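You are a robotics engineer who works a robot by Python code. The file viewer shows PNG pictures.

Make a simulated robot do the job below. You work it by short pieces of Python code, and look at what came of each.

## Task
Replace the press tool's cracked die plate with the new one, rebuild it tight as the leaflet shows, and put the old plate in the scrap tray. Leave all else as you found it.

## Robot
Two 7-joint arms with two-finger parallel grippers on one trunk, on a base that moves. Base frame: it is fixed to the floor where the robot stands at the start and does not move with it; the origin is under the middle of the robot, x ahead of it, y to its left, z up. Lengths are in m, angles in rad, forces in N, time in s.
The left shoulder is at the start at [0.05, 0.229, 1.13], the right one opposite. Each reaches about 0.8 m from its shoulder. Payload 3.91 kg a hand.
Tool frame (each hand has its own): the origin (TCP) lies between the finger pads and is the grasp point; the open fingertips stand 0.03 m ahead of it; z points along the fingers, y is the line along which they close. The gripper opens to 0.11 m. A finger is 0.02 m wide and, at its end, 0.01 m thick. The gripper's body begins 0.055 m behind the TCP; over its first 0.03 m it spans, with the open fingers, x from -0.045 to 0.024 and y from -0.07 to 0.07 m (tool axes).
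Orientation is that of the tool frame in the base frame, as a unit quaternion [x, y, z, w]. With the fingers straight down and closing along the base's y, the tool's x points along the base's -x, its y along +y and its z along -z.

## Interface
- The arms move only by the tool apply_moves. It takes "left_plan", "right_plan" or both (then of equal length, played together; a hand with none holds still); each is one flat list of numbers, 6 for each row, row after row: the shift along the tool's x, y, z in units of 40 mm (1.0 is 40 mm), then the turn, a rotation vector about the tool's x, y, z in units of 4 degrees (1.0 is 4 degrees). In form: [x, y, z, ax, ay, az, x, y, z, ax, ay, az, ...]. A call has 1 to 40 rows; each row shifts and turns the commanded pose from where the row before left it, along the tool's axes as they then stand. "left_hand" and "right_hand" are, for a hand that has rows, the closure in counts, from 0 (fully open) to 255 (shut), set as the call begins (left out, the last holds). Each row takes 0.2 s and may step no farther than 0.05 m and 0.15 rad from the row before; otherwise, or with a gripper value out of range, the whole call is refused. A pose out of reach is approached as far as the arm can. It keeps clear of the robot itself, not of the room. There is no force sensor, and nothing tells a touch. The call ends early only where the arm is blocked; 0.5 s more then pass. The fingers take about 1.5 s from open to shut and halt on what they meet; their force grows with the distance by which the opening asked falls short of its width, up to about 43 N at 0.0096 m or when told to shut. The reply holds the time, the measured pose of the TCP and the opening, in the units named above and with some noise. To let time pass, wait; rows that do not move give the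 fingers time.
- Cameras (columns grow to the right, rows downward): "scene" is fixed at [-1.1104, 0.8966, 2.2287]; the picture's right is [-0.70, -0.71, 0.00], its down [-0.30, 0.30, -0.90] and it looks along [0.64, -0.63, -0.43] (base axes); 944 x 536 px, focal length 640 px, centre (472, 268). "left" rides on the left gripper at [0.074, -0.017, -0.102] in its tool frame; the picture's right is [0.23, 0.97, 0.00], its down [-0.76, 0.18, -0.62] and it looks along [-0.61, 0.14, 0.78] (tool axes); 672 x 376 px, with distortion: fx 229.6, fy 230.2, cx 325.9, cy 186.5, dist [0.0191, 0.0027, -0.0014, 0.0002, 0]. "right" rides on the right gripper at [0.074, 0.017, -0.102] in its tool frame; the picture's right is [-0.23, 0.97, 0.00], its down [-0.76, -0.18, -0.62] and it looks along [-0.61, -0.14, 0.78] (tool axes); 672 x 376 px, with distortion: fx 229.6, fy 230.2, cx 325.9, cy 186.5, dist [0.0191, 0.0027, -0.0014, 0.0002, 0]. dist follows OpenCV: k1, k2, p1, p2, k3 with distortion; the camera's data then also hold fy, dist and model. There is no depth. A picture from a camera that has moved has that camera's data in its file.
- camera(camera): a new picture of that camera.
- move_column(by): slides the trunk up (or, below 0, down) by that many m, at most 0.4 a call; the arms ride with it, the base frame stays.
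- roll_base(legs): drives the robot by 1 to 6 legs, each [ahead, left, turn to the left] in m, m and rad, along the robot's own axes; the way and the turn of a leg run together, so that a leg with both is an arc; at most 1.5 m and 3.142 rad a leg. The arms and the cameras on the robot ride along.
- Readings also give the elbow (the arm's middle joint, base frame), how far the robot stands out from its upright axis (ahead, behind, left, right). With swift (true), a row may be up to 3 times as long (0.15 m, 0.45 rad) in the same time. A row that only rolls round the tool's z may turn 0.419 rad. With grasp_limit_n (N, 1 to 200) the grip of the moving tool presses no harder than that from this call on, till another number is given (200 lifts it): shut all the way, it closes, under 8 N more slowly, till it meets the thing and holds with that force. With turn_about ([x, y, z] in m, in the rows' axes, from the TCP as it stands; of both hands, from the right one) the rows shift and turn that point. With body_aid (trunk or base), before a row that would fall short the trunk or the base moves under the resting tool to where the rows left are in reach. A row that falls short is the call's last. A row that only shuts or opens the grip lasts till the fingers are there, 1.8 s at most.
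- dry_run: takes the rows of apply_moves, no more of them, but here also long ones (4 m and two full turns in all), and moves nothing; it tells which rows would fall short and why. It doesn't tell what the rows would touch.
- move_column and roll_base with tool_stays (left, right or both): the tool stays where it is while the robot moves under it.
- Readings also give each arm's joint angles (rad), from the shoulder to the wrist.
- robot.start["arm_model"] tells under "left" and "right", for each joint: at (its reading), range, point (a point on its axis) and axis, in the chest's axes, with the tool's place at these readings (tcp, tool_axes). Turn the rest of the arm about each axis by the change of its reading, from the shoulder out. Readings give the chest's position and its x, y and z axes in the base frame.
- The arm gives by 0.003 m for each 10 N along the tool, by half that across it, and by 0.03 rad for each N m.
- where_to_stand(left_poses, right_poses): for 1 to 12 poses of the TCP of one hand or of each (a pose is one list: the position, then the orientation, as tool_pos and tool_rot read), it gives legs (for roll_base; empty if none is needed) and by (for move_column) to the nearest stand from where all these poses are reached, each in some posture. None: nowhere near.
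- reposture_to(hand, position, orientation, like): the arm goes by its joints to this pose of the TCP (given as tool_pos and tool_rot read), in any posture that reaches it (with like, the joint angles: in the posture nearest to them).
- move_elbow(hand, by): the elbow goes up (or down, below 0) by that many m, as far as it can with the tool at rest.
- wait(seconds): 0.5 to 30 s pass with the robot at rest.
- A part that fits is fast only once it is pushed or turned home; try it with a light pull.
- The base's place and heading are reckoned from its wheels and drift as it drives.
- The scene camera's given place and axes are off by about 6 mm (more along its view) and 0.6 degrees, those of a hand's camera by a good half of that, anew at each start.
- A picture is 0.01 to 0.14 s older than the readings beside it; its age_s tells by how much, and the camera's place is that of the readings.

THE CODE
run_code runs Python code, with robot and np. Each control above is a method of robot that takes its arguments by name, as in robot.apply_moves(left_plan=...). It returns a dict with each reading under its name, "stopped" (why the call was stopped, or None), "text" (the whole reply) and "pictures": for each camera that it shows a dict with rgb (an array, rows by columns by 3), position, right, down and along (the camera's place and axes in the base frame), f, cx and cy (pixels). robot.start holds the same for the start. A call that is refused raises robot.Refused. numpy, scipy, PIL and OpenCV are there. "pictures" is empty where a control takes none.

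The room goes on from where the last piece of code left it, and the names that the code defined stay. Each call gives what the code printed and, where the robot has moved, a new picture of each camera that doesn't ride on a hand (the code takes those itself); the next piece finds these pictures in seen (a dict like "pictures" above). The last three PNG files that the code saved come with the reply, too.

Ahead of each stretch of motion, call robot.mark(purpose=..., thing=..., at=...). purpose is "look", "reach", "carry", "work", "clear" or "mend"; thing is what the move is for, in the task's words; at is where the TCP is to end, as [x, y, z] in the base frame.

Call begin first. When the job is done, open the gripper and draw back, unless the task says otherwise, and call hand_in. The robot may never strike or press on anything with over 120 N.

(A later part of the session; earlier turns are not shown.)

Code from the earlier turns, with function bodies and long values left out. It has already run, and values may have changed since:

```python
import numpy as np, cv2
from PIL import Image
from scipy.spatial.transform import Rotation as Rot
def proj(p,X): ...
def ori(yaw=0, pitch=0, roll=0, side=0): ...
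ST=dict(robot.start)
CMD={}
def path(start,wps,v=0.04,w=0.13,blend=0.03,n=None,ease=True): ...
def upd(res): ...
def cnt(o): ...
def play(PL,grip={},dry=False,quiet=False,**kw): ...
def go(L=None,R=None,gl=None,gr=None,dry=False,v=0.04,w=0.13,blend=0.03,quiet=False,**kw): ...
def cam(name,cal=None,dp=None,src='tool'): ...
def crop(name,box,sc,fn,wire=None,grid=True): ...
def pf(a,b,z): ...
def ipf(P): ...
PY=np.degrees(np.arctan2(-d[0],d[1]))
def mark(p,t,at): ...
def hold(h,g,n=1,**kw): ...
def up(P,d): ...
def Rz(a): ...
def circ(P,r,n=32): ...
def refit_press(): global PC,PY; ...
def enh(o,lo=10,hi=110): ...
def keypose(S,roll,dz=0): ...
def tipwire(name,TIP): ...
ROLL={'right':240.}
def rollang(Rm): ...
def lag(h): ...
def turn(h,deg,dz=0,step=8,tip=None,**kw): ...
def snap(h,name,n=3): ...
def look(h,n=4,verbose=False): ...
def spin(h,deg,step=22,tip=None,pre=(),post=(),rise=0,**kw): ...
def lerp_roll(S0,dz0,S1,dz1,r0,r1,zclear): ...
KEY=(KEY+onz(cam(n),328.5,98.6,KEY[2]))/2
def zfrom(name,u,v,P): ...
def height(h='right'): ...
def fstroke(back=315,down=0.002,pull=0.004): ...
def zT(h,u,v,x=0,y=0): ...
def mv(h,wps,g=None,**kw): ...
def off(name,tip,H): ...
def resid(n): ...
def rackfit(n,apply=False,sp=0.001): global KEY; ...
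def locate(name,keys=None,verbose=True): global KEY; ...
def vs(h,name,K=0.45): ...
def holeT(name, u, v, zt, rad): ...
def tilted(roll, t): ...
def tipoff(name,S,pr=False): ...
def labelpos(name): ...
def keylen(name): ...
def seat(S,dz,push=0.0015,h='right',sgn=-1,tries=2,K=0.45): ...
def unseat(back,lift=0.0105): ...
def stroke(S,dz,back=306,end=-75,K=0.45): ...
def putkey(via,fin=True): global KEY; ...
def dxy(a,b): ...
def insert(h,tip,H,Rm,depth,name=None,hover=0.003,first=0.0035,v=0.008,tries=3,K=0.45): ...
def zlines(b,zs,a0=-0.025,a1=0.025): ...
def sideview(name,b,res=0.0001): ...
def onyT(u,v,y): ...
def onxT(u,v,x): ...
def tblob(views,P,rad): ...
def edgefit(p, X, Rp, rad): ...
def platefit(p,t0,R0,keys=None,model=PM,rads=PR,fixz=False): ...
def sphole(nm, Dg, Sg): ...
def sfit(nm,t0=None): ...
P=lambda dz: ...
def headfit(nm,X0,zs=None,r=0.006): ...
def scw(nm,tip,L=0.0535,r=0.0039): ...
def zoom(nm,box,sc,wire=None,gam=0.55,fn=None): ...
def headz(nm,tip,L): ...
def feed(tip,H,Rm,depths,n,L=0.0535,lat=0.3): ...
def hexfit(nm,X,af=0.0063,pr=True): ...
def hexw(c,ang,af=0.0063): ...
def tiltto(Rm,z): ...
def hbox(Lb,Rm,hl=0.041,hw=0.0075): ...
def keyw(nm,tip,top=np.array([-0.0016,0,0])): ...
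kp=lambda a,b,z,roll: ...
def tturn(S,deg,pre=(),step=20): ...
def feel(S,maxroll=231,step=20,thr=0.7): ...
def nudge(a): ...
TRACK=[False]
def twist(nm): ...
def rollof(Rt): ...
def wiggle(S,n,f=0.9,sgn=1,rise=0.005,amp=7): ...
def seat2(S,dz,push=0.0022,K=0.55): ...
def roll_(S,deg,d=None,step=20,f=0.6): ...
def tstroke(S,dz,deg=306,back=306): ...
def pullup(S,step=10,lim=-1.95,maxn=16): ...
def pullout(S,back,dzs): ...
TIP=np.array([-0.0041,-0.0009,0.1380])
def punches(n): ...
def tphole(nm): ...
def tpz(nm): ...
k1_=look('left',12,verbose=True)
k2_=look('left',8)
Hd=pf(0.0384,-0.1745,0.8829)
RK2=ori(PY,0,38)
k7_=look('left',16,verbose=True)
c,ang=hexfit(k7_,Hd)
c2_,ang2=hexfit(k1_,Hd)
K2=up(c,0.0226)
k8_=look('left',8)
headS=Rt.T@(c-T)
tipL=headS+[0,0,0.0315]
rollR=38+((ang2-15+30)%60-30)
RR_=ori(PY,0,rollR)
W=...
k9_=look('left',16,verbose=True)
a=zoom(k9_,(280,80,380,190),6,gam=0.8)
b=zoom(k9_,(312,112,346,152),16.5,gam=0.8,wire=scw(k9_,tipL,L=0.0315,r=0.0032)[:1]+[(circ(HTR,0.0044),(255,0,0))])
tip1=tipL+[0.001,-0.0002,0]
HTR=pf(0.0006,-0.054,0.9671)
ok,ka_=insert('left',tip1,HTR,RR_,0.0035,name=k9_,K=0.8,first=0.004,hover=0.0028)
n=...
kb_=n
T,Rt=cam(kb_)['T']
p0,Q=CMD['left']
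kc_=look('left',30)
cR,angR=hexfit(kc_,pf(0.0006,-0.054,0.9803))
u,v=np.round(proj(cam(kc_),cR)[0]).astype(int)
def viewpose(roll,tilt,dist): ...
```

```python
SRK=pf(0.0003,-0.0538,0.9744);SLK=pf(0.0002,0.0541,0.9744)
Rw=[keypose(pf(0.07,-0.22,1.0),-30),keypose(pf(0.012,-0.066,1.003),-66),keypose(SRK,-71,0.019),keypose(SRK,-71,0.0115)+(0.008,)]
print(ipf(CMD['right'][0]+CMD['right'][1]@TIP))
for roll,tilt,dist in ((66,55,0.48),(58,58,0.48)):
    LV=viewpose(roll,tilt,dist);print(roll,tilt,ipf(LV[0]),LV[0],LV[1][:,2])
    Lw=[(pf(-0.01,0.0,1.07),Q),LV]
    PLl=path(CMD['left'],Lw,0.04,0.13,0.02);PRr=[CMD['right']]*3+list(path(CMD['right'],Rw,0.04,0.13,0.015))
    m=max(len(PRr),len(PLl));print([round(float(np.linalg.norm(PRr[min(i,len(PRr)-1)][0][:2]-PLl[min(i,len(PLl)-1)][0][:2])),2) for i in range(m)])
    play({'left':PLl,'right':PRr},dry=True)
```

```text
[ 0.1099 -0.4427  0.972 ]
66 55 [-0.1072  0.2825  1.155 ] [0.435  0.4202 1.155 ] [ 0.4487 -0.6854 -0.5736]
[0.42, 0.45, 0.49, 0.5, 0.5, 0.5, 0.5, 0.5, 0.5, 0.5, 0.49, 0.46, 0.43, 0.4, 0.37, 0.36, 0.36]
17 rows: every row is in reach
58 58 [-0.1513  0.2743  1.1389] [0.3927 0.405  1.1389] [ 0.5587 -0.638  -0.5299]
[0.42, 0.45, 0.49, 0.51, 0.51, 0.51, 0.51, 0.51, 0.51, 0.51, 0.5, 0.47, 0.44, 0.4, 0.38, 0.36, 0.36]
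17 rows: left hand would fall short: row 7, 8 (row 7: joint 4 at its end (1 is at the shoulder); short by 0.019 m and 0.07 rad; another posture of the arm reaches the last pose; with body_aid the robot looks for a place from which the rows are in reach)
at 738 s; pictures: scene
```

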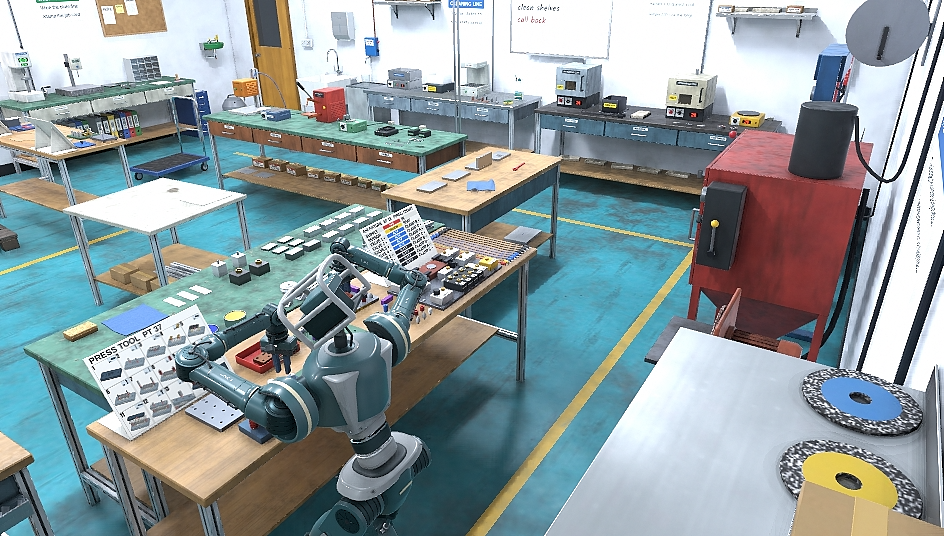

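```python
LV=viewpose(66,55,0.48);Lw=[(pf(-0.01,0.0,1.07),Q),LV]
PLl=path(CMD['left'],Lw,0.04,0.13,0.02);PRr=[CMD['right']]*3+list(path(CMD['right'],Rw,0.04,0.13,0.015))
mark('carry','hex key',keypose(SRK,-71,0.0115)[0])
play({'left':PLl,'right':PRr});ROLL['right']=-71
m_1=look('right',24,verbose=True);tipoff(m_1,SRK,True);print(labelpos(m_1),ST['left_elbow'] if 'left_elbow' in ST else '')
Image.fromarray(np.hstack([zoom(m_1,(314,84,340,114),20,gam=0.8),zoom(m_1,(314,84,340,114),20,gam=0.8,wire=keyw(m_1,TIP)+[(hexw(up(SRK,0.006),11),(255,0,0))])])).save('a.png')
snap('left','lv1',12);crop('lv1',(230,0,470,170),4,'b.png');
```

```text
left t=741.9 pos [0.4331 0.4194 1.1551] err mm [-1.9 -0.8  0.1] rot err deg [-0.01 -0.05  0.15] open 0.0237 q [ 1.79  1.97 -1.19  2.21  2.59 -1.42 -0.78]
right t=741.9 pos [0.5936 0.0997 1.1233] err mm [ 0.3 -1.8 -0.6] rot err deg [-0.07  0.09 -0.03] open 0.0151 q [ 1.99  0.38 -1.39  1.88 -1.09  1.75 -2.71]
r_352 rack/grey 1 12 dp [-1.11 -0.5  -0.57] [ 0.01  0.04 -0.01] rack [0.14 0.27] rms 0.06 
r_352 tip off mm [-1.54 -2.25 10.32]
(330.5, 184.8, 0.9435857534408569) [0.089, 0.5488, 1.1131]
at 742 s; pictures: scene, a.png, b.png
```

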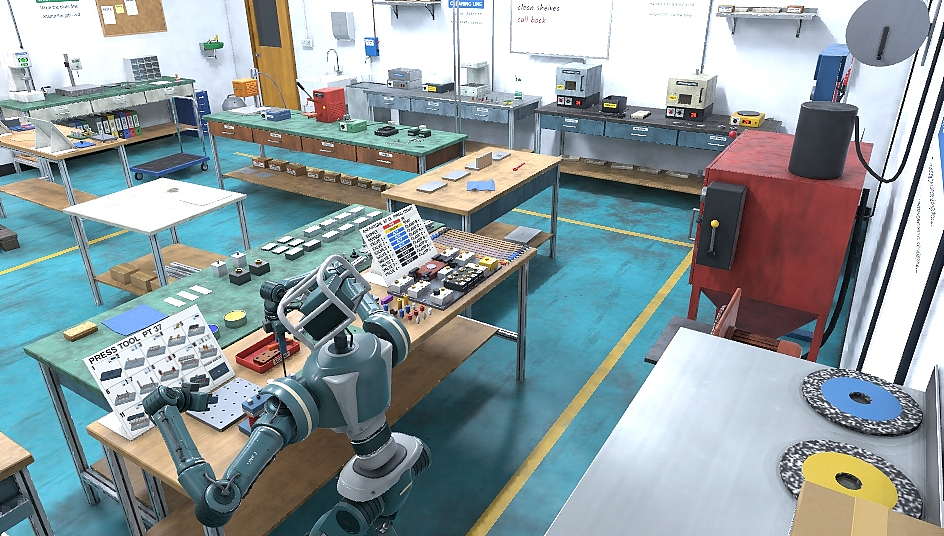

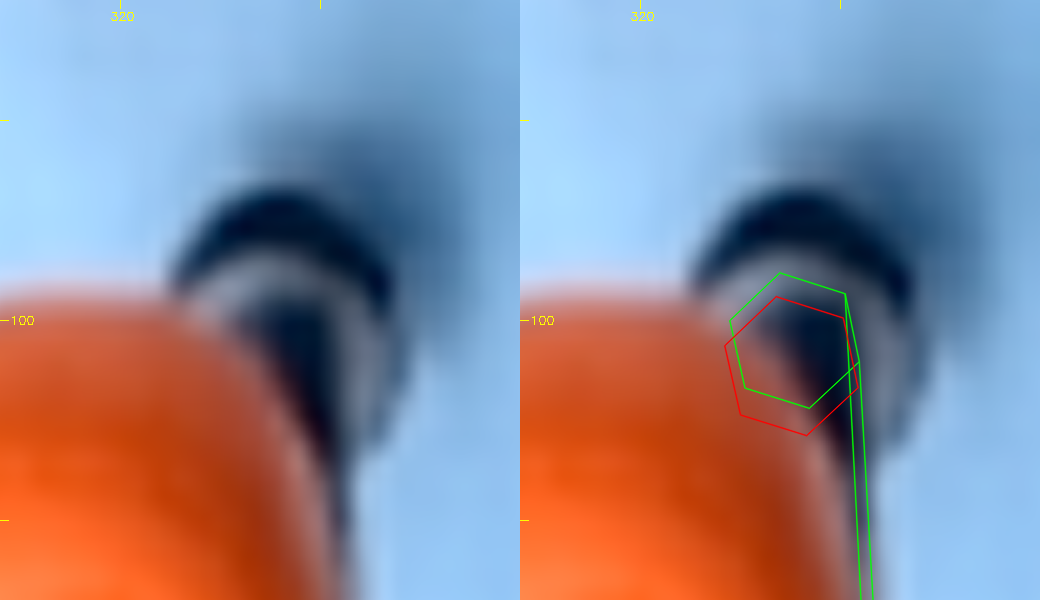

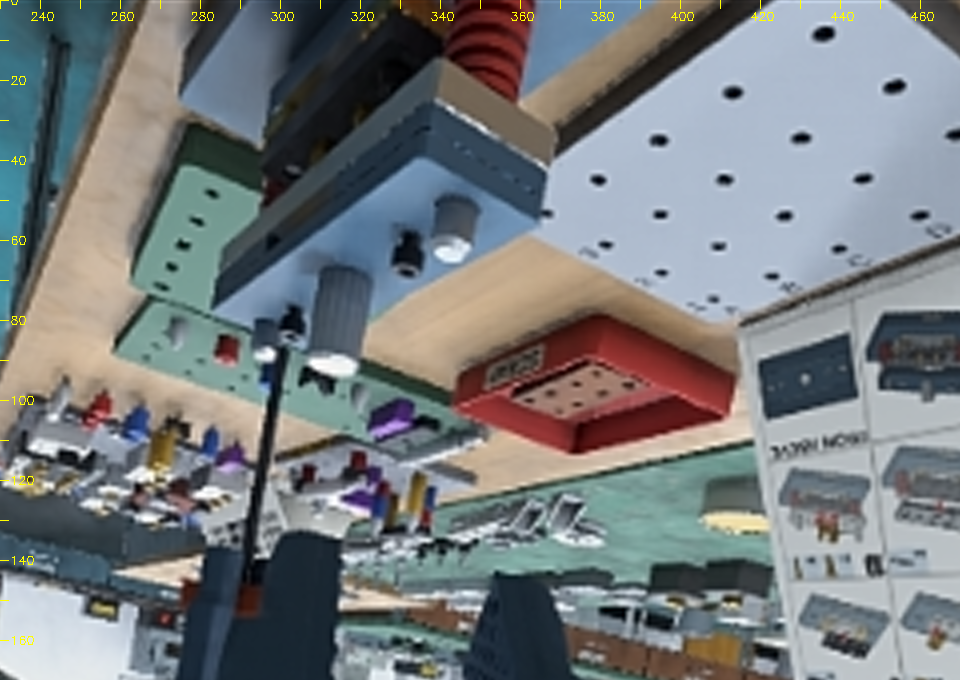

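```python
TIP=np.array([-0.0049,-0.0009,0.1378]);SRK=pf(-0.0004,-0.0536,0.9744)
mark('work','short screw',keypose(SRK,-71,-0.005)[0])
d,n=seat2(SRK,0.001,push=0.0028,K=0.8);print()
if d[2]<3.0: r=roll_(SRK,231-ROLL['right'],d)
else: zoom(n,(314,84,340,114),20,gam=0.8,fn='a.png')
```

```text
hover [-0.6 -1.7 10.5] seated [ 0.1 -0.4  5.4] r_355 tip off mm [1.06 0.95 0.16]

-> roll 231 [ 0.33  0.94 -0.09] press 0.9 lag 0.2 open 0.0151 label [330.5  184.8    0.97]
at 749 s; pictures: scene
```

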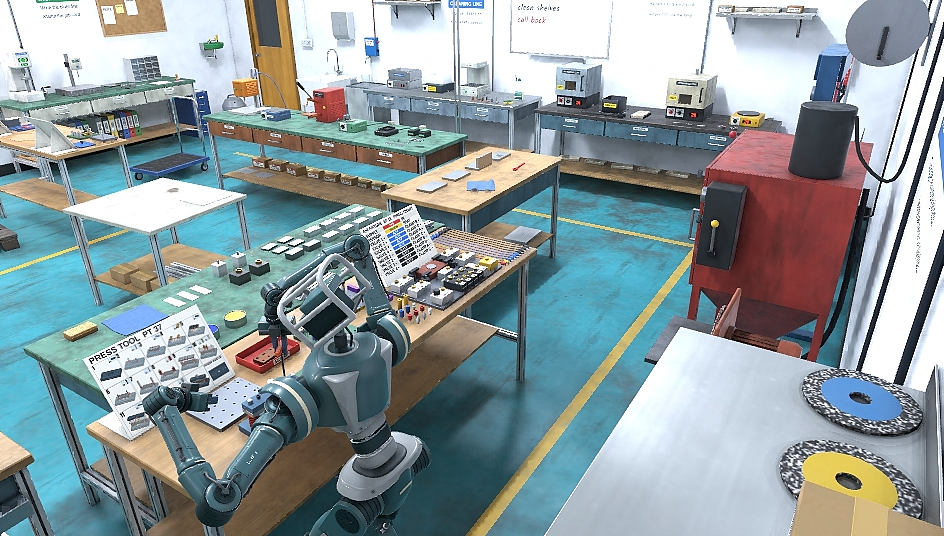

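```python
TIP=np.array([-0.0042,-0.0004,0.1378]);SRK=pf(-0.0002,-0.0534,0.9744)
for dz in (-0.0004,-0.0014,-0.0024):
    if r and abs(r[1])<0.8: r=tstroke(SRK,dz)
```

```text
hover [-0.7 -2.3 11.2] seated [ 0.4 -0.  -0.7] -> roll 231 [ 0.35 -0.05 -2.04] press 0.5 lag 0.0 open 0.0151 label [330.5  184.8    0.97] 
hover [0.1 0.  9. ] seated [ 0.5 -0.  -1.4] -> roll 231 [ 0.37 -0.02 -2.96] press 0.6 lag -0.2 open 0.0151 label [330.5  184.8    0.97] 
hover [-0.3 -0.7  8.7] seated [ 0.6  0.  -3.3] -> roll 231 [ 0.47 -0.12 -4.34] press 0.2 lag -0.1 open 0.0151 label [330.5  184.8    0.97]
at 776 s; pictures: scene
```

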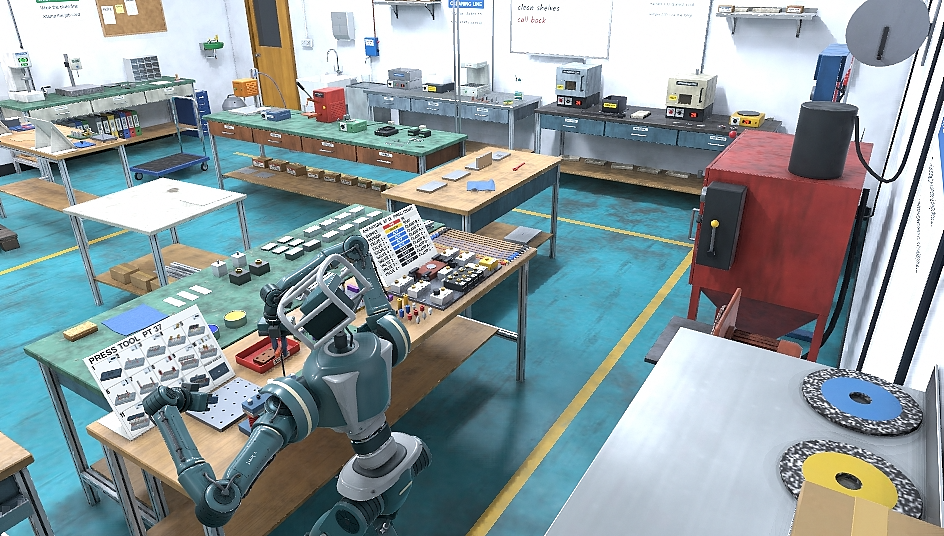

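```python
def pullup2(S,lg,n):
    o0=ST['right_opening']
    for i in range(14):
        step=90 if lg>-0.3 else 50 if lg>-0.65 else 25 if lg>-1.15 else 11 if lg>-1.9 else 5
        step=min(step,233-ROLL['right'])
        if step<5: print('out of travel');return False,lg
        if step>23: d,lg,n=roll_(S,step)
        else: lg,tw,n=nudge(step)
        if lg<-2.3 or ST['right_opening']>o0+0.0005: print(tipoff(n,S).round(2));return True,lg
    return False,lg
r=tstroke(SRK,-0.004)
if r and r[1]>-0.6:
    r=tstroke(SRK,-0.005,deg=90)
    if r: ok,lg=pullup2(SRK,r[1],r[2])
```

```text
hover [ 0.5 -0.3  7.3] seated [ 0.3  0.9 -1.4] r_368 tip off mm [ 0.2   0.76 -0.86]
Traceback (most recent call last):
  File "code174", line 20, in tstroke
    d,n=seat2(S,dz)
        ~~~~~^^^^^^
  File "code174", line 8, in seat2
    d,n=wiggle(S,n,f=0.8 if i==0 else 0.5,amp=7+8*i)
        ~~~~~~^^^^^^^^^^^^^^^^^^^^^^^^^^^^^^^^^^^^^^
  File "code173", line 4, in wiggle
    play({'right':o},quiet=True);n=look('right',8);d=tipoff(n,S,True);return d,n
    ~~~~^^^^^^^^^^^^^^^^^^^^^^^^
  File "code6", line 61, in play
    res=upd(robot.apply_moves(**a,**kw))
            ~~~~~~~~~~~~~~~~~^^^^^^^^^^
Refused: row 5 steps farther than a row can; nothing moved
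at 782 s; pictures: scene
```

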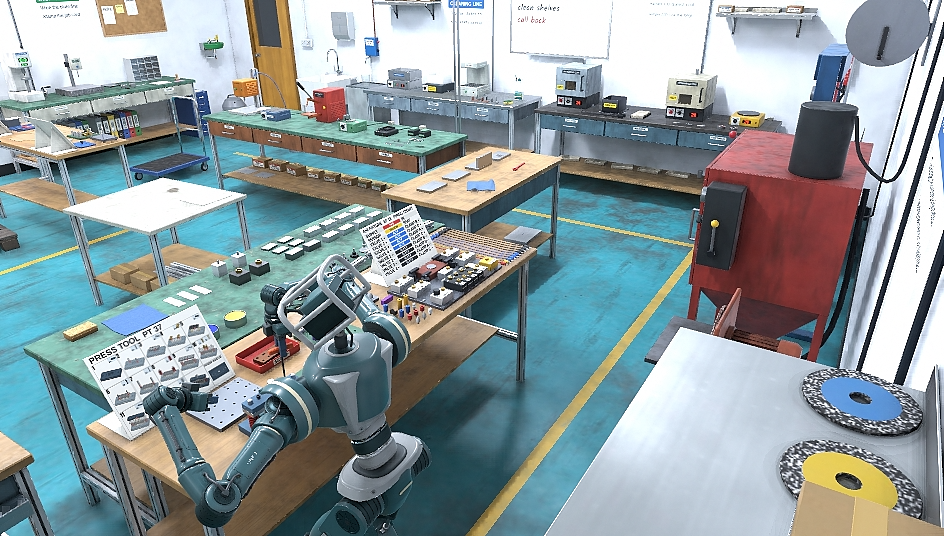

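```python
n=look('right',24);tipoff(n,SRK,True);print('press',(cam(n)['T'][0][2]-CMD['right'][0][2])*1000,'lag',lag('right'),ROLL,labelpos(n),((ipf(CMD['right'][0]+CMD['right'][1]@TIP)-ipf(SRK))*1000).round(2))
Image.fromarray(np.hstack([zoom('r_364',(314,84,340,114),16,gam=0.8),zoom(n,(314,84,340,114),16,gam=0.8),zoom(n,(314,84,340,114),16,gam=0.8,wire=keyw(n,TIP)+[(hexw(up(SRK,0.0017),15),(255,0,0))])])).save('a.png')
snap('left','lv2',16);crop('lv2',(280,30,370,110),10,'b.png');
```

```text
r_369 tip off mm [ 0.2   0.76 -0.86]
press 4.507975694708399 lag -0.03680256039279736 {'right': -75} (330.5, 182.05, 0.943688154220581) [-0.25 -0.69 -5.4 ]
at 782 s; pictures: a.png, b.png
```

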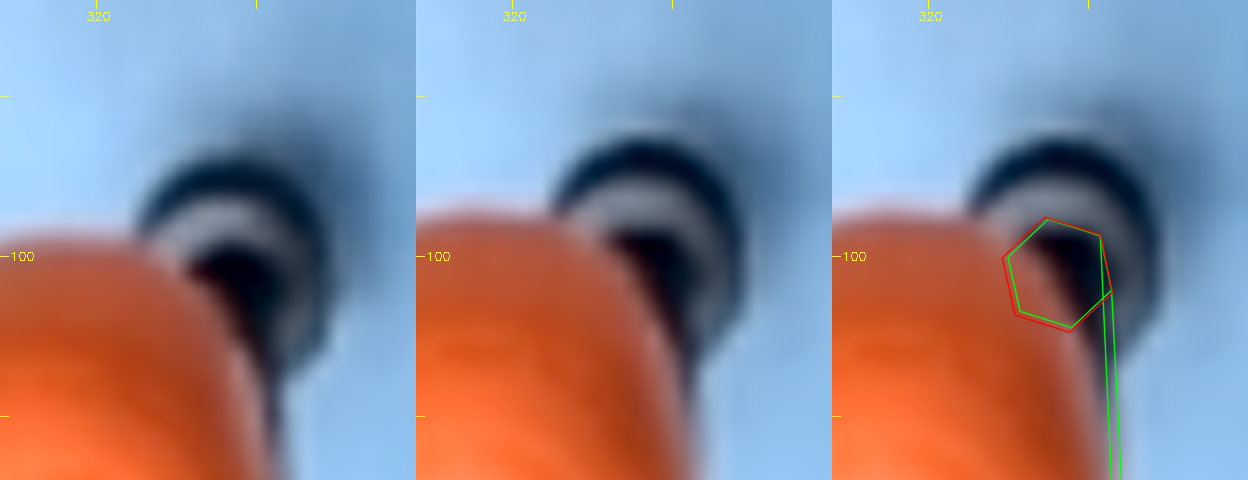

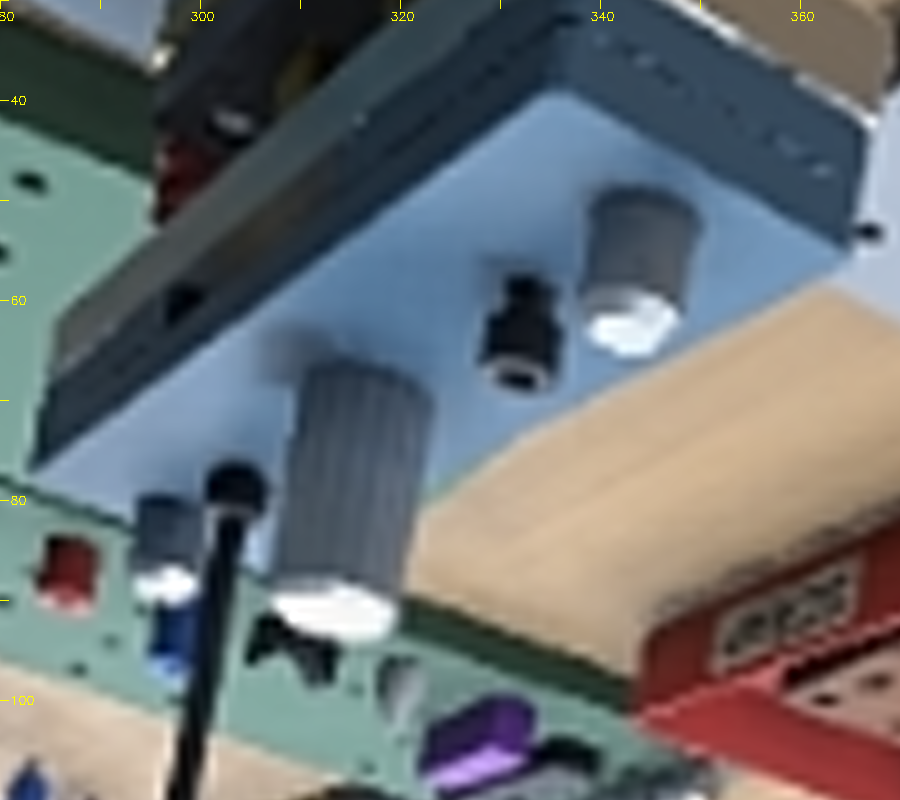

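```python
def keylen2(n):
    u,v,s=labelpos(n);L=0.1378+(184.8-v)*0.00102
    if s>0.6 and abs(L-TIP[2])>0.0005: print('[key length %.4f]'%L,end=' ');TIP[2]=L
keylen2(n);d=tipoff(n,SRK,True)
def wiggle(S,n,f=0.9,sgn=1,rise=0.005,amp=7):
    d=tipoff(n,S);p,Rm=CMD['right'];c=p+Rm@TIP-dxy(d[0],d[1])/1000*f
    seq=((0,rise),(-7,rise),(0,rise*0.8),(7,rise*0.6),(0,0.0008)) if amp<=7 else ((0,rise),(-7,rise),(-14,rise),(-7,rise*.8),(0,rise*0.7),(7,rise*0.6),(14,rise*.5),(7,0.0008),(0,0))
    play({'right':[(up(c,z)-Rm@Rz(sgn*a)@TIP,Rm@Rz(sgn*a)) for a,z in seq]},quiet=True);n=look('right',8);d=tipoff(n,S,True);return d,n
def seat2(S,dz,push=0.0024,K=0.55):
    n=look('right');keylen2(n);d0=tipoff(n,S);vs('right',n,K)
    if d0[2]<dz*1000+4: print('KEY STILL IN',d0);return d0*0+99,n
    go(R=[keypose(S,ROLL['right'],dz+0.0075)+(0.005,),keypose(S,ROLL['right'],dz-push)+(0.004,)],blend=0,quiet=True)
    n=look('right');keylen2(n);d=tipoff(n,S);print('hover',d0.round(1),'seated',d.round(1),end=' ')
    for i in range(2):
        if d[2]<dz*1000+2.2: break
        d,n=wiggle(S,n,f=0.8 if i==0 else 0.5,amp=7+8*i)
    return d,n
def unseat(back,lift=0.0115):
    sg=np.sign(back);p,Rm=CMD['right'];n_=int(np.ceil(abs(back-6*sg)/22))+1;wt=np.ones(n_);wt[0]=wt[-1]=0.5;wt=wt/wt.sum()*(back-6*sg)
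    pl=[0,0,-0.001/0.04,0,0,6*sg/4, 0,0,-0.005/0.04,0,0,0, 0,0,-(lift-0.006)/0.04,0,0,0]
    for a in wt: pl+=[0,0,0,0,0,a/4]
    upd(robot.apply_moves(right_plan=[float(x) for x in pl],turn_about=[float(x) for x in TIP]))
    c=p+Rm@TIP-Rm[:,2]*lift;Q=Rm@Rz(back);CMD['right']=(c-Q@TIP,Q);ROLL['right']+=back
def roll_(S,deg,d=None,step=20,f=0.6,dz=0):
    p,Rm=CMD['right'];n=int(np.ceil(abs(deg)/step))+1;wt=np.ones(n);wt[0]=wt[-1]=0.5;wt=wt/wt.sum()*deg;pl=[];sh=np.array([0,0,dz],float)
    if d is not None and np.hypot(d[0],d[1])>0.9: sh=sh-dxy(d[0],d[1])/1000*f
    if np.abs(sh).max()>0: pl+=[float(x) for x in Rm.T@sh/0.04]+[0,0,0]
    for a in wt: pl+=[0,0,0,0,0,float(a/4)]
    r=upd(robot.apply_moves(right_plan=pl,turn_about=[float(x) for x in TIP]))
    c=p+Rm@TIP+sh;Q=Rm@Rz(deg);CMD['right']=(c-Q@TIP,Q);ROLL['right']+=deg
    n=look('right');keylen2(n);d=tipoff(n,S);lg=lag('right');pz=(cam(n)['T'][0][2]-CMD['right'][0][2])*1000
    print('-> roll %.0f'%ROLL['right'],d.round(2),'press %.1f'%pz,'lag %.1f'%lg,'open %.4f'%ST['right_opening'],'label',np.round(labelpos(n),2),r.get('stopped') or '');return d,lg,n
r=roll_(SRK,306,None,dz=0.0018)
if r and r[1]>-0.6:
    r=tstroke(SRK,-0.005,deg=90)
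    if r: ok,lg=pullup2(SRK,r[1],r[2])
```

```text
[key length 0.1406] r_369 tip off mm [ 0.21  0.78 -3.66]
-> roll 231 [ 0.17  0.11 -5.04] press 1.3 lag -0.6 open 0.0151 label [330.5  182.05   0.96] 
hover [-0.6  0.2  4.6] seated [ 0.7  0.4 -5. ] -> roll 15 [ 1.34  0.2  -5.59] press 1.8 lag -0.2 open 0.0151 label [330.5  182.05   0.93] 
-> roll 105 [ 0.66 -0.58 -4.63] press 2.7 lag -0.2 open 0.0151 label [330.25 182.05   0.94] 
-> roll 195 [ 0.35  0.17 -5.92] press 1.4 lag -0.3 open 0.0151 label [330.5  182.05   0.96] 
-> roll 233 [ 0.34  0.15 -5.96] press 1.4 lag -0.6 open 0.0151 label [330.5  182.05   0.96] 
out of travel
at 797 s; pictures: scene
```

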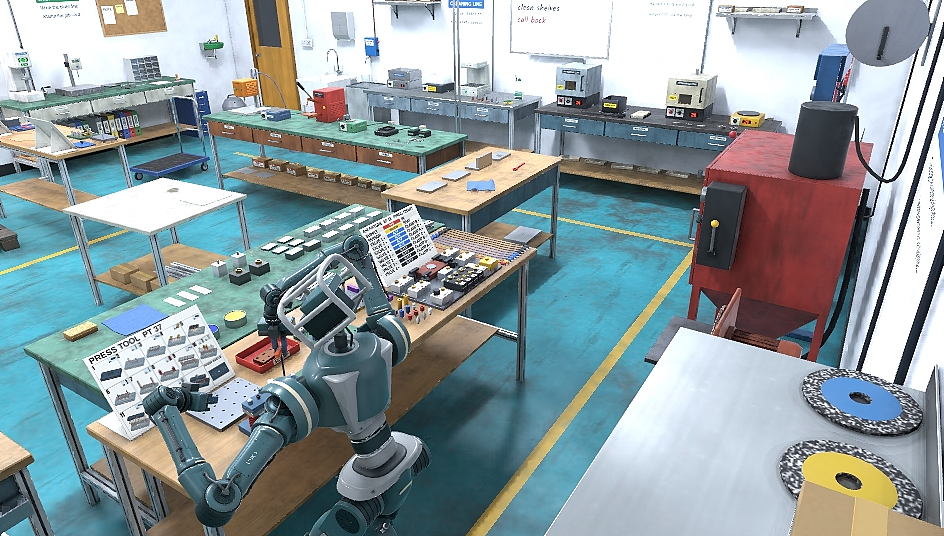

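```python
r=tstroke(SRK,-0.006,deg=70,back=246)
if r: ok,lg=pullup2(SRK,r[1],r[2])
```

```text
hover [1.6 1.  4.4] seated [ 0.1  1.2 -1.5] r_379 tip off mm [ 1.48  0.13 -5.68]
-> roll 57 [ 0.1  -0.52 -5.29] press 2.3 lag -1.3 open 0.0151 label [330.5  182.05   0.93] 
roll 68 lag -1.30 (cam -1.25) twist 0.6 open 15.1 [330.5  182.05   0.96]
roll 79 lag -1.39 (cam -1.41) twist 0.8 open 15.4 [330.5  182.05   0.96]
roll 90 lag -1.34 (cam -1.39) twist 0.8 open 15.4 [330.25 182.05   0.94]
roll 101 lag -1.47 (cam -1.49) twist 0.9 open 15.4 [330.25 182.05   0.94]
roll 112 lag -1.76 (cam -1.73) twist 0.8 open 15.4 [330.5  182.05   0.95]
roll 123 lag -1.77 (cam -1.75) twist 0.5 open 15.4 [330.5  182.05   0.96]
roll 134 lag -2.02 (cam -2.07) twist 0.3 open 15.5 [330.5  182.3    0.96]
roll 139 lag -1.74 (cam -1.82) twist 0.4 open 15.5 [330.5  182.3    0.96]
roll 150 lag -1.75 (cam -1.98) twist 0.3 open 15.4 [330.5  182.3    0.95]
roll 161 lag -0.64 (cam -0.66) twist 0.6 open 15.3 [330.5  182.3    0.97]
[key length 0.1401] -> roll 211 [-0.01  0.66 -5.29] press 1.8 lag -2.3 open 0.0178 label [331.   182.55   0.94] 
[-0.01  0.66 -5.29]
at 812 s; pictures: scene
```

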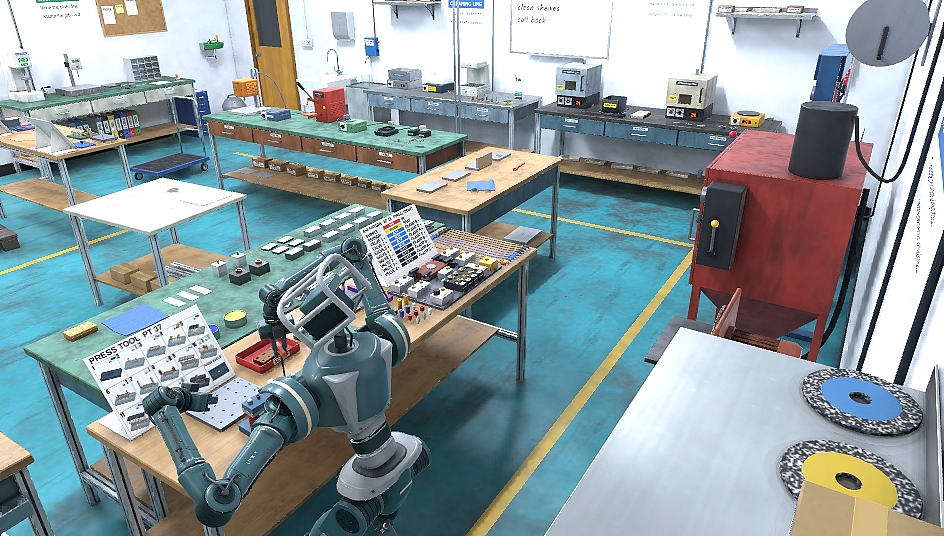

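```python
def release(S,back):
    d,lg,n=roll_(S,back,step=12)
    p,Rm=CMD['right'];pz=cam(n)['T'][0][2]-p[2];sh=-dxy(d[0],d[1])/1000*0.5
    mv('right',[(up(p+sh,pz+0.002),Rm,0.004),(up(p+sh,pz+0.007),Rm,0.004)],blend=0,quiet=True)
    n=look('right');keylen2(n);d1=tipoff(n,S,True)
    for i in range(4):
        if d1[2]>d[2]+4: break
        lg,tw,n=nudge(-3);keylen2(n);d1=tipoff(n,S,True)
    return d1[2]>d[2]+4,n
mark('clear','short screw',up(CMD['right'][0],0.012))
ok,n=release(SRK,-25);print(ok,ROLL,labelpos(n),ST['right_opening'])
n=look('right',24)
Image.fromarray(np.hstack([zoom(n,(314,84,340,114),16,gam=0.8),zoom(n,(314,84,340,114),16,gam=0.8,wire=keyw(n,TIP))])).save('a.png')
```

```text
[key length 0.1386] -> roll 186 [ 0.18 -0.99 -4.53] press 1.1 lag 0.1 open 0.0150 label [331.   184.05   0.96] 
r_393 tip off mm [-0.23 -1.28  2.58]
True {'right': 186} (331.0, 184.05, 0.9611207842826843) 0.015
at 815 s; pictures: scene, a.png
```

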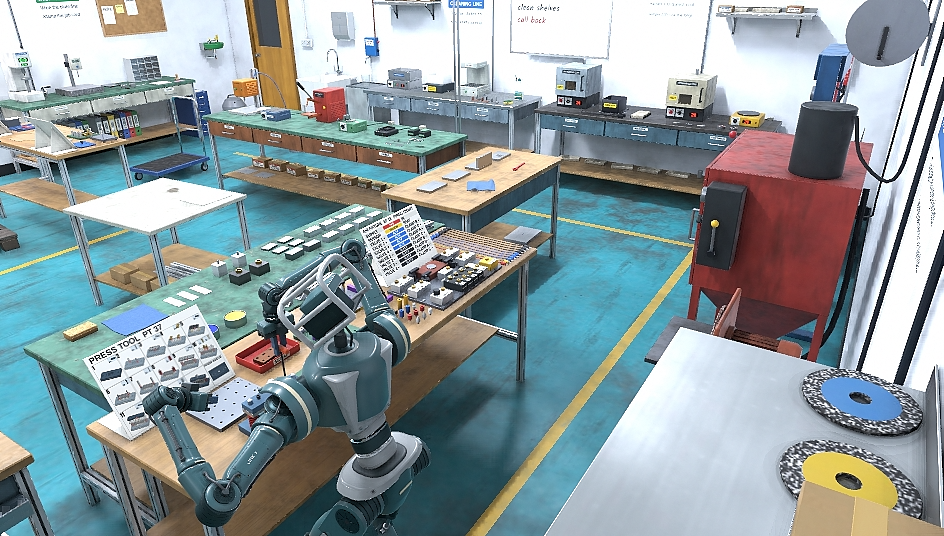

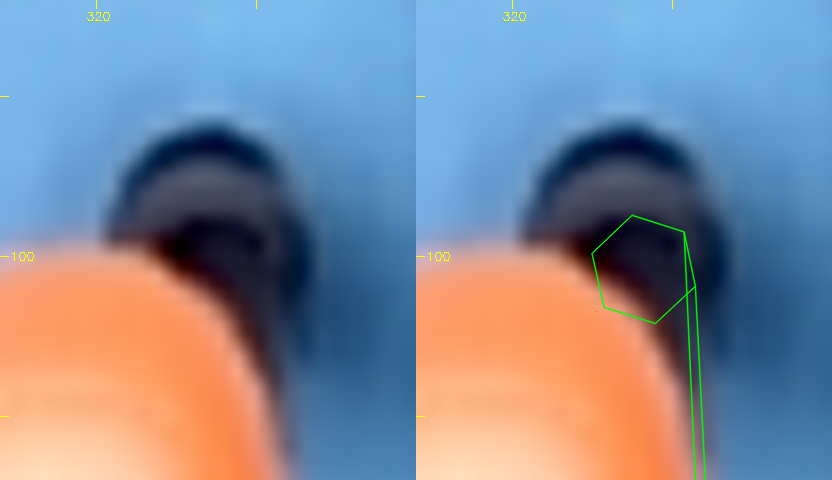

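```python
vs('right',n,0.5)
mark('carry','hex key',keypose(SLK,-74,0.0115)[0])
p0,Q=CMD['right'];p1=up(p0,0.016)
rowsR=[(up(p0,0.008),Q),(p1,Q)]+[(p1,Q@Rz(-a)) for a in np.cumsum([11]+[22]*9+[11])]
st=rowsR[-1];r1=186-220
rowsR+=list(path(st,[keypose(pf(0.032,-0.015,0.997),-55),keypose(pf(0.028,0.028,0.997),-66)],0.03,0.13,0.012))
play({'right':rowsR},quiet=True);ROLL['right']=-66
m_2=look('right',30,verbose=True);keylen2(m_2);vs('right',m_2,0.6)
Image.fromarray(np.hstack([zoom(m_2,(318,90,338,114),22,gam=0.8),zoom(m_2,(318,90,338,114),22,gam=0.8,wire=keyw(m_2,TIP))])).save('a.png')
cR,angR=hexfit(m_2,pf(0.0004,-0.054,0.975));crop(m_2,(200,0,460,200),4,'b.png',wire=[circ(cR,0.006)]);print(TIP)
```

```text
r_395 rack/grey 0 16 dp [ 0.1  -0.53  0.01] [0.   0.05 0.06] rack [0. 0.] rms 0.07 
r_395 centre [  2.41 -53.77 975.  ] corner angle 49.4 (fit 23.4) amp 0.03
[-0.0042 -0.0004  0.1386]
at 819 s; pictures: scene, a.png, b.png
```

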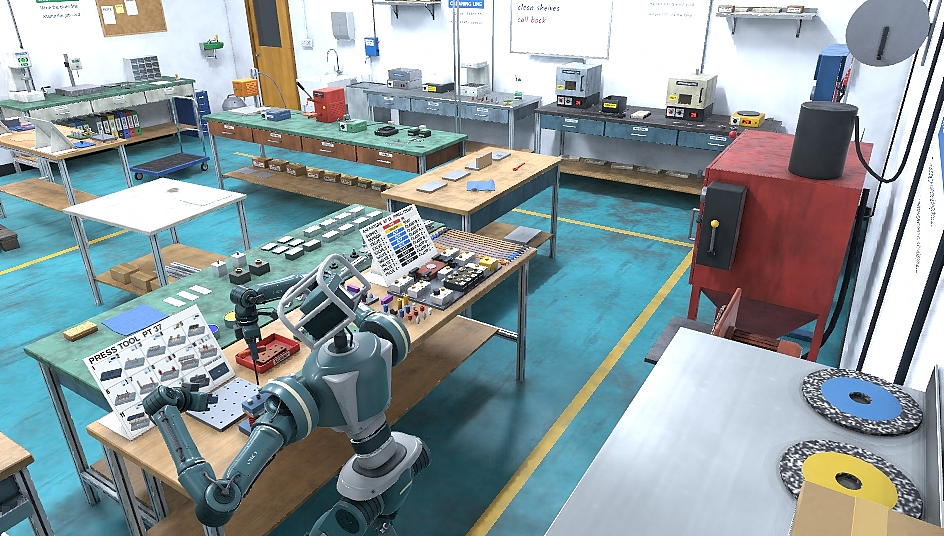

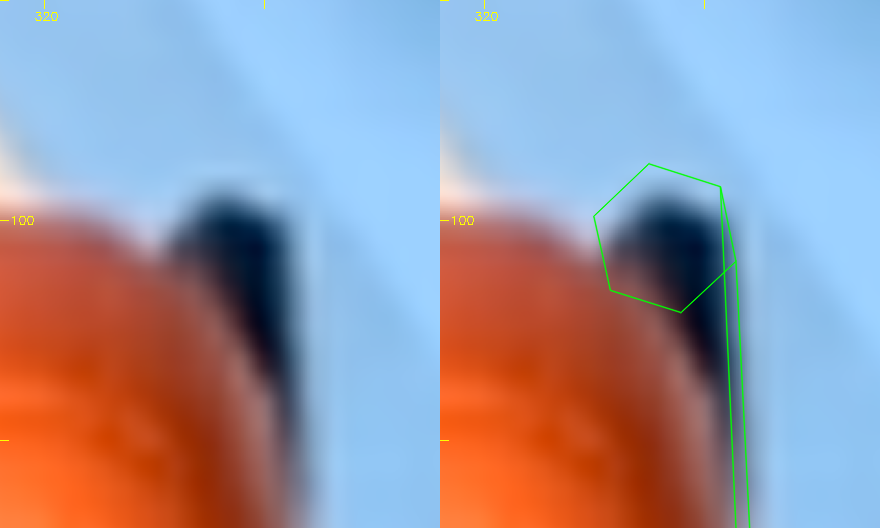

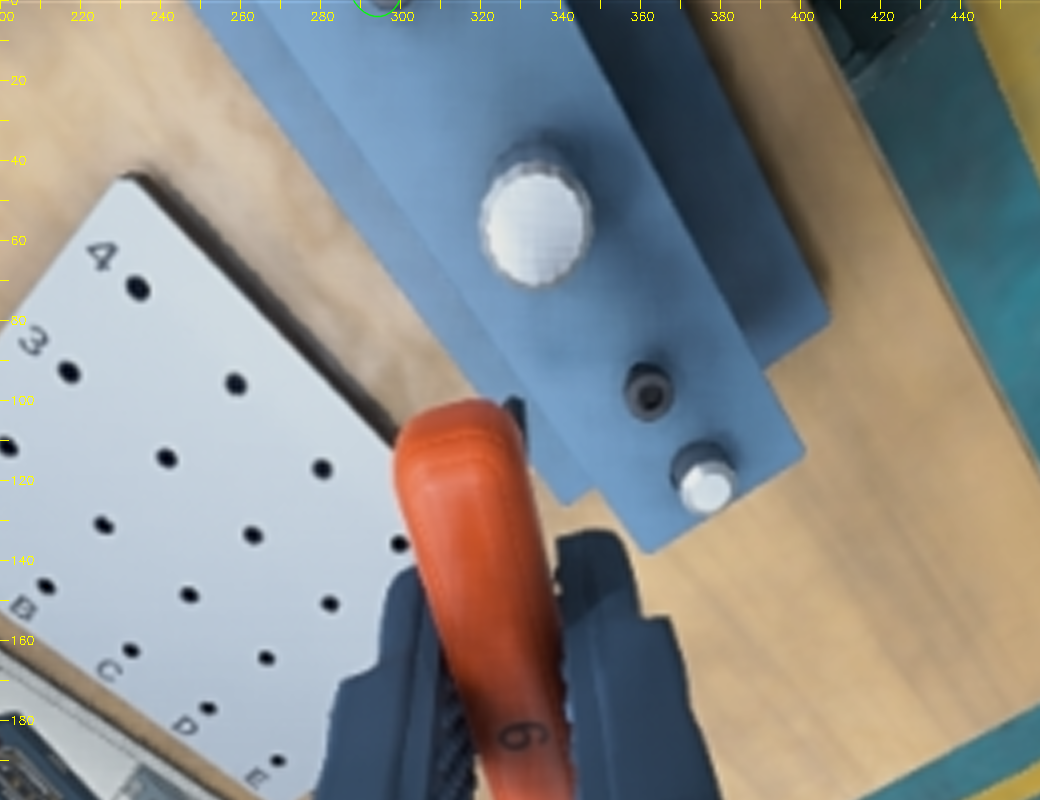

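```python
TIP=np.array([-0.0046,0.0001,0.1386])
cL,angL=hexfit(m_2,pf(0.0004,0.054,0.9803))
SLK=np.r_[(cL[:2]*0.7+pf(0.0002,0.054,0)[:2]*0.3),0.9744];print(ipf(SLK))
go(R=[keypose(up(SLK,0.02)+dxy(0.004,-0.004),-73),keypose(SLK,-74,0.0105)+(0.008,)],blend=0.006,quiet=True);ROLL['right']=-74
mark('work','short screw',keypose(SLK,-74,-0.005)[0])
d,n=seat2(SLK,0.0003,push=0.0026,K=0.75)
r=None
if d[2]<2.5: r=roll_(SLK,231-ROLL['right'],d)
else: zoom(n,(314,84,340,114),20,gam=0.8,fn='a.png')
for dz in (-0.0008,-0.0018):
    if r and abs(r[1])<0.8: r=tstroke(SLK,dz)
```

```text
r_395 centre [ -0.46  54.5  980.3 ] corner angle 54.1 (fit 59.4) amp 0.01
[-0.0003  0.0544  0.9744]
hover [ 0.1 -0.3 12.3] seated [-0.8 -0.   5.4] r_398 tip off mm [-0.84 -0.38  5.36]
r_399 tip off mm [-0.61 -0.17  2.06]
-> roll 231 [ 0.29 -1.05  1.26] press 2.7 lag 0.3 open 0.0150 label [331.   184.05   0.96] 
hover [ 0.1 -0.9 10. ] seated [-0.5 -0.1  0.9] -> roll 231 [ 0.22 -0.6   0.27] press 3.5 lag -0.1 open 0.0150 label [331.   184.05   0.96] 
hover [-0.1 -1.6  7.5] seated [-0.3 -0.2  0. ] -> roll 231 [ 0.28 -1.   -0.93] press 3.3 lag -0.2 open 0.0150 label [331.   184.05   0.96]
at 847 s; pictures: scene
```

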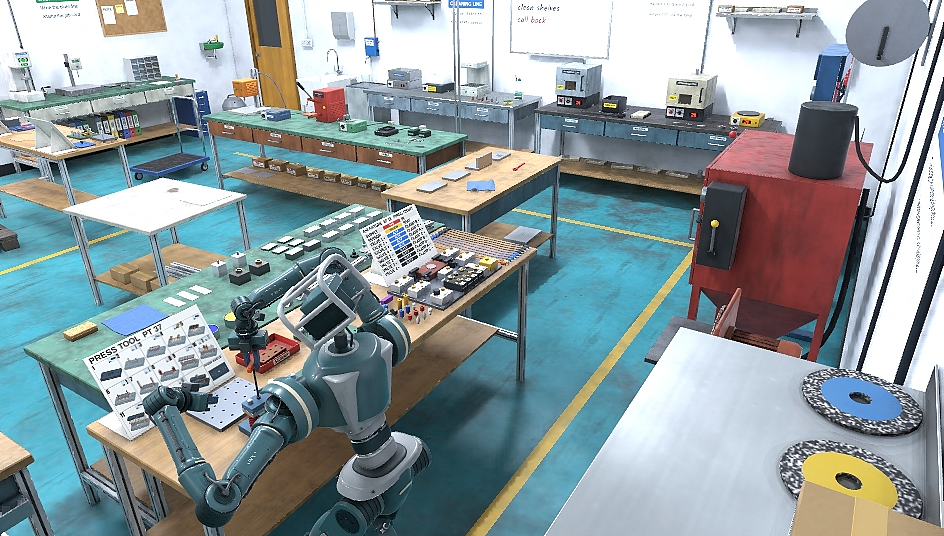

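```python
TIP[:2]=[-0.0050,-0.0001];SLK=SLK+dxy(0,-0.0004)
for dz in (-0.0012,-0.0022):
    if r and abs(r[1])<0.8: r=tstroke(SLK,dz)
if r and r[1]>-0.6:
    r=tstroke(SLK,-0.0033,deg=210)
    if r: ok,lg=pullup2(SLK,r[1],r[2])
```

```text
hover [-0.9  1.4  6.1] seated [-0.2  0.5 -0.8] -> roll 231 [ 0.33  0.18 -2.07] press 1.5 lag 0.0 open 0.0150 label [331.   184.05   0.95] 
hover [-0.6  0.   7.8] seated [ 0.1  0.6 -2.2] -> roll 231 [ 0.51 -0.15 -2.11] press 2.4 lag -0.4 open 0.0150 label [331.   184.05   0.96] 
hover [-0.5 -0.2  8.9] seated [-0.   0.4 -3.1] r_415 rack/grey 10 1 dp [1.32 0.29 0.01] [ 0.01 -0.05 -0.05] rack [0. 0.] rms 0.25 
-> roll 135 [ 0.64  1.02 -3.48] press 2.2 lag -0.2 open 0.0150 label [331.   184.05   0.95] 
-> roll 225 [ 0.21  0.02 -3.71] press 1.9 lag -0.6 open 0.0150 label [331.   184.05   0.96] 
roll 233 lag -0.51 (cam -0.50) twist 0.9 open 15.0 [331.   184.05   0.96]
out of travel
at 876 s; pictures: scene
```

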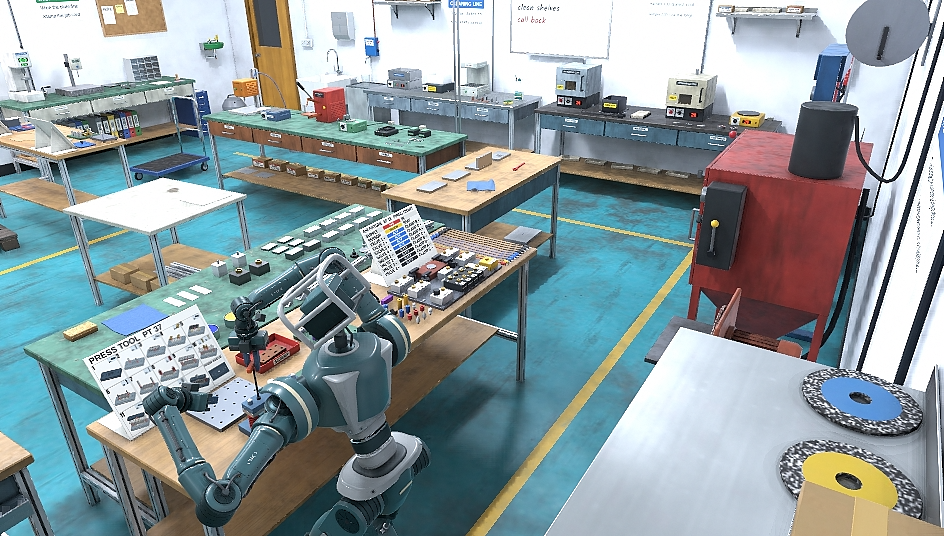

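```python
r=tstroke(SLK,-0.0038,deg=100,back=246)
if r:
    o0=ST['right_opening'];lg=r[1]
    for i in range(9):
        lg,tw,n=nudge(11 if lg>-1.85 else 5)
        if lg<-2.2 or ST['right_opening']>o0+0.0007 or (ROLL['right']>=136 and lg<-1.7): break
    print(tipoff(n,SLK).round(2))
```

```text
hover [1.6 1.4 5.3] seated [ 0.2  1.1 -3.7] -> roll 87 [ 0.91  1.33 -3.74] press 2.5 lag -1.8 open 0.0152 label [331.   184.05   0.95] 
roll 98 lag -1.79 (cam -1.81) twist 0.4 open 15.2 [331.   184.05   0.92]
roll 109 lag -2.25 (cam -2.42) twist 0.6 open 15.3 [331.   184.05   0.93]
[ 0.51  0.84 -3.69]
at 883 s; pictures: scene
```

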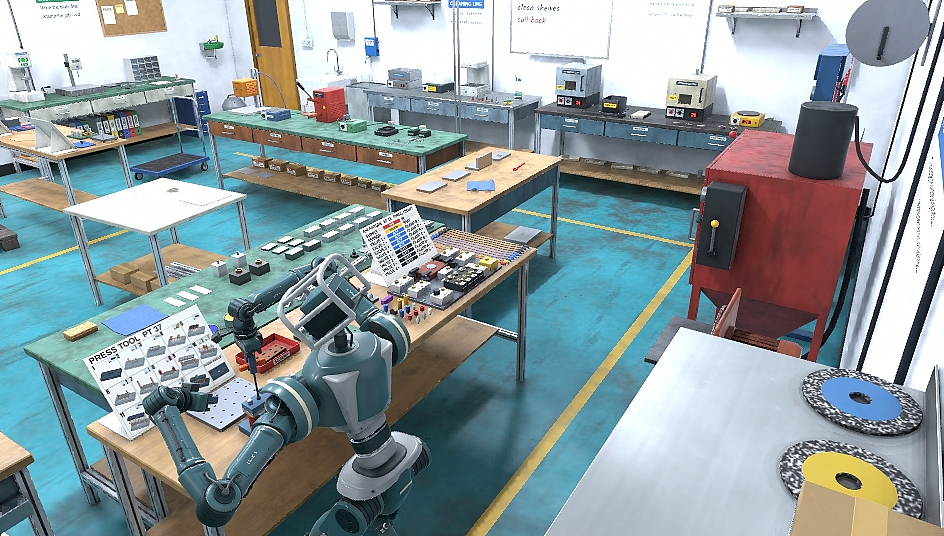

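```python
lg,tw,n=nudge(6)
if lg>-2.2 and ST['right_opening']<0.0157: lg,tw,n=nudge(6)
mark('clear','short screw',up(CMD['right'][0],0.012))
back=-17 if ST['right_opening']<0.0158 else -20
ok,n=release(SLK,back);print(ok,ROLL,labelpos(n),ST['right_opening'])
snap('left','lv3',16);crop('lv3',(270,20,380,110),9,'b.png');
```

```text
roll 115 lag -1.98 (cam -1.95) twist 0.5 open 15.3 [331.   184.05   0.93]
roll 121 lag -2.51 (cam -2.66) twist 0.4 open 15.5 [331.   184.05   0.93]
-> roll 104 [ 0.46  0.41 -3.59] press 2.6 lag -0.0 open 0.0153 label [330.75 184.3    0.92] 
r_426 tip off mm [ 0.42  0.12 -2.97]
roll 101 lag -0.01 (cam -0.07) twist 1.0 open 15.3 [330.75 184.3    0.93]
r_427 tip off mm [-0.15 -0.66  1.66]
True {'right': 101} (330.75, 184.3, 0.9266612529754639) 0.0153
at 888 s; pictures: scene, b.png
```

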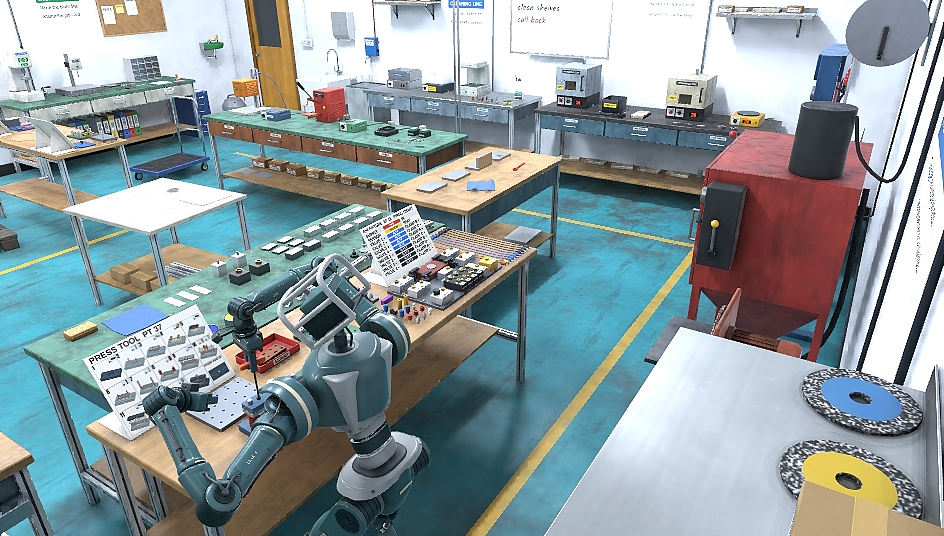

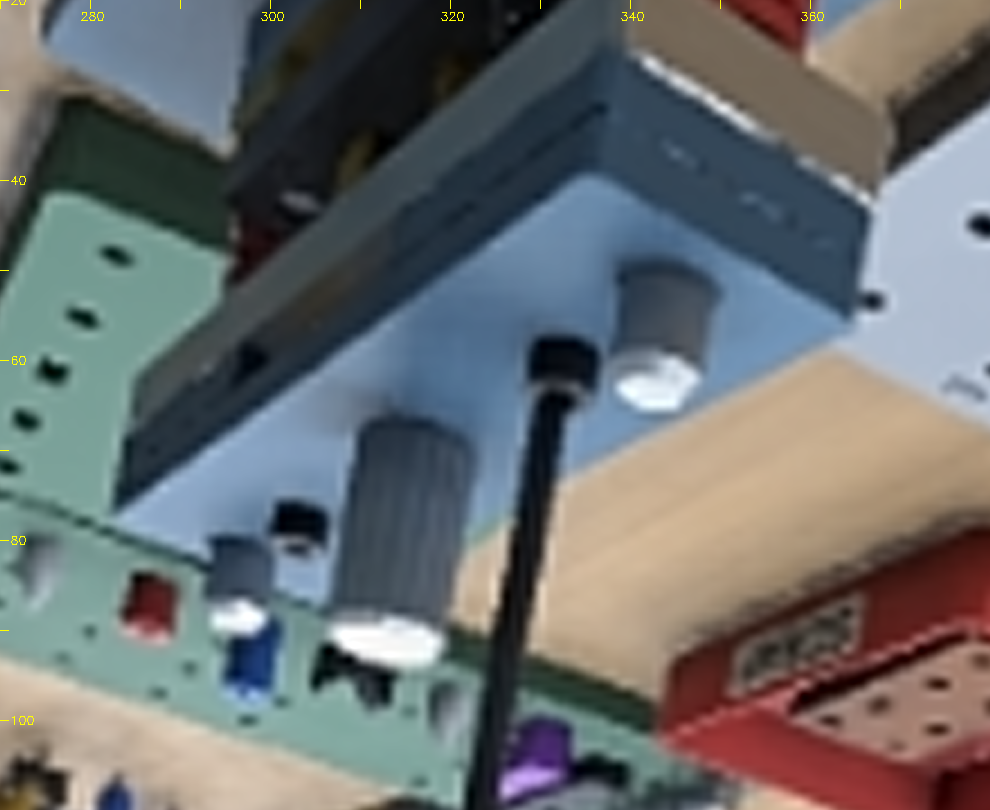

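```python
TRACK[0]=True
RKEY=PY-16.5
mark('carry','hex key',keypose(KEY,RKEY,-0.02)[0])
p0,Q=CMD['right']
go(R=[(up(p0,0.008),Q,0.004),(up(p0,0.022),Q,0.012),keypose(pf(0.034,0.03,1.003),90),keypose(pf(0.058,-0.02,1.0),62)],blend=0.008,quiet=True);ROLL['right']=62
TRACK[0]=False
m_3=look('right',30,verbose=True);print(labelpos(m_3));vs('right',m_3,0.6)
Image.fromarray(np.hstack([zoom(m_3,(318,90,338,114),22,gam=0.8),zoom(m_3,(318,90,338,114),22,gam=0.8,wire=keyw(m_3,TIP))])).save('a.png')
crop(m_3,(160,0,420,200),4,'b.png',wire=[circ(pf(0.0003,-0.054,0.975),0.006),circ(pf(0.0003,0.054,0.975),0.006),circ(pf(0.0003,0,1.006),0.0105)]);
```

```text
r_428 rack/grey 2 14 dp [0.54 0.76 0.18] [0.   0.   0.03] rack [-0.17 -0.1 ] rms 0.05 
(331.0, 184.3, 0.9300617575645447)
at 891 s; pictures: scene, a.png, b.png
```

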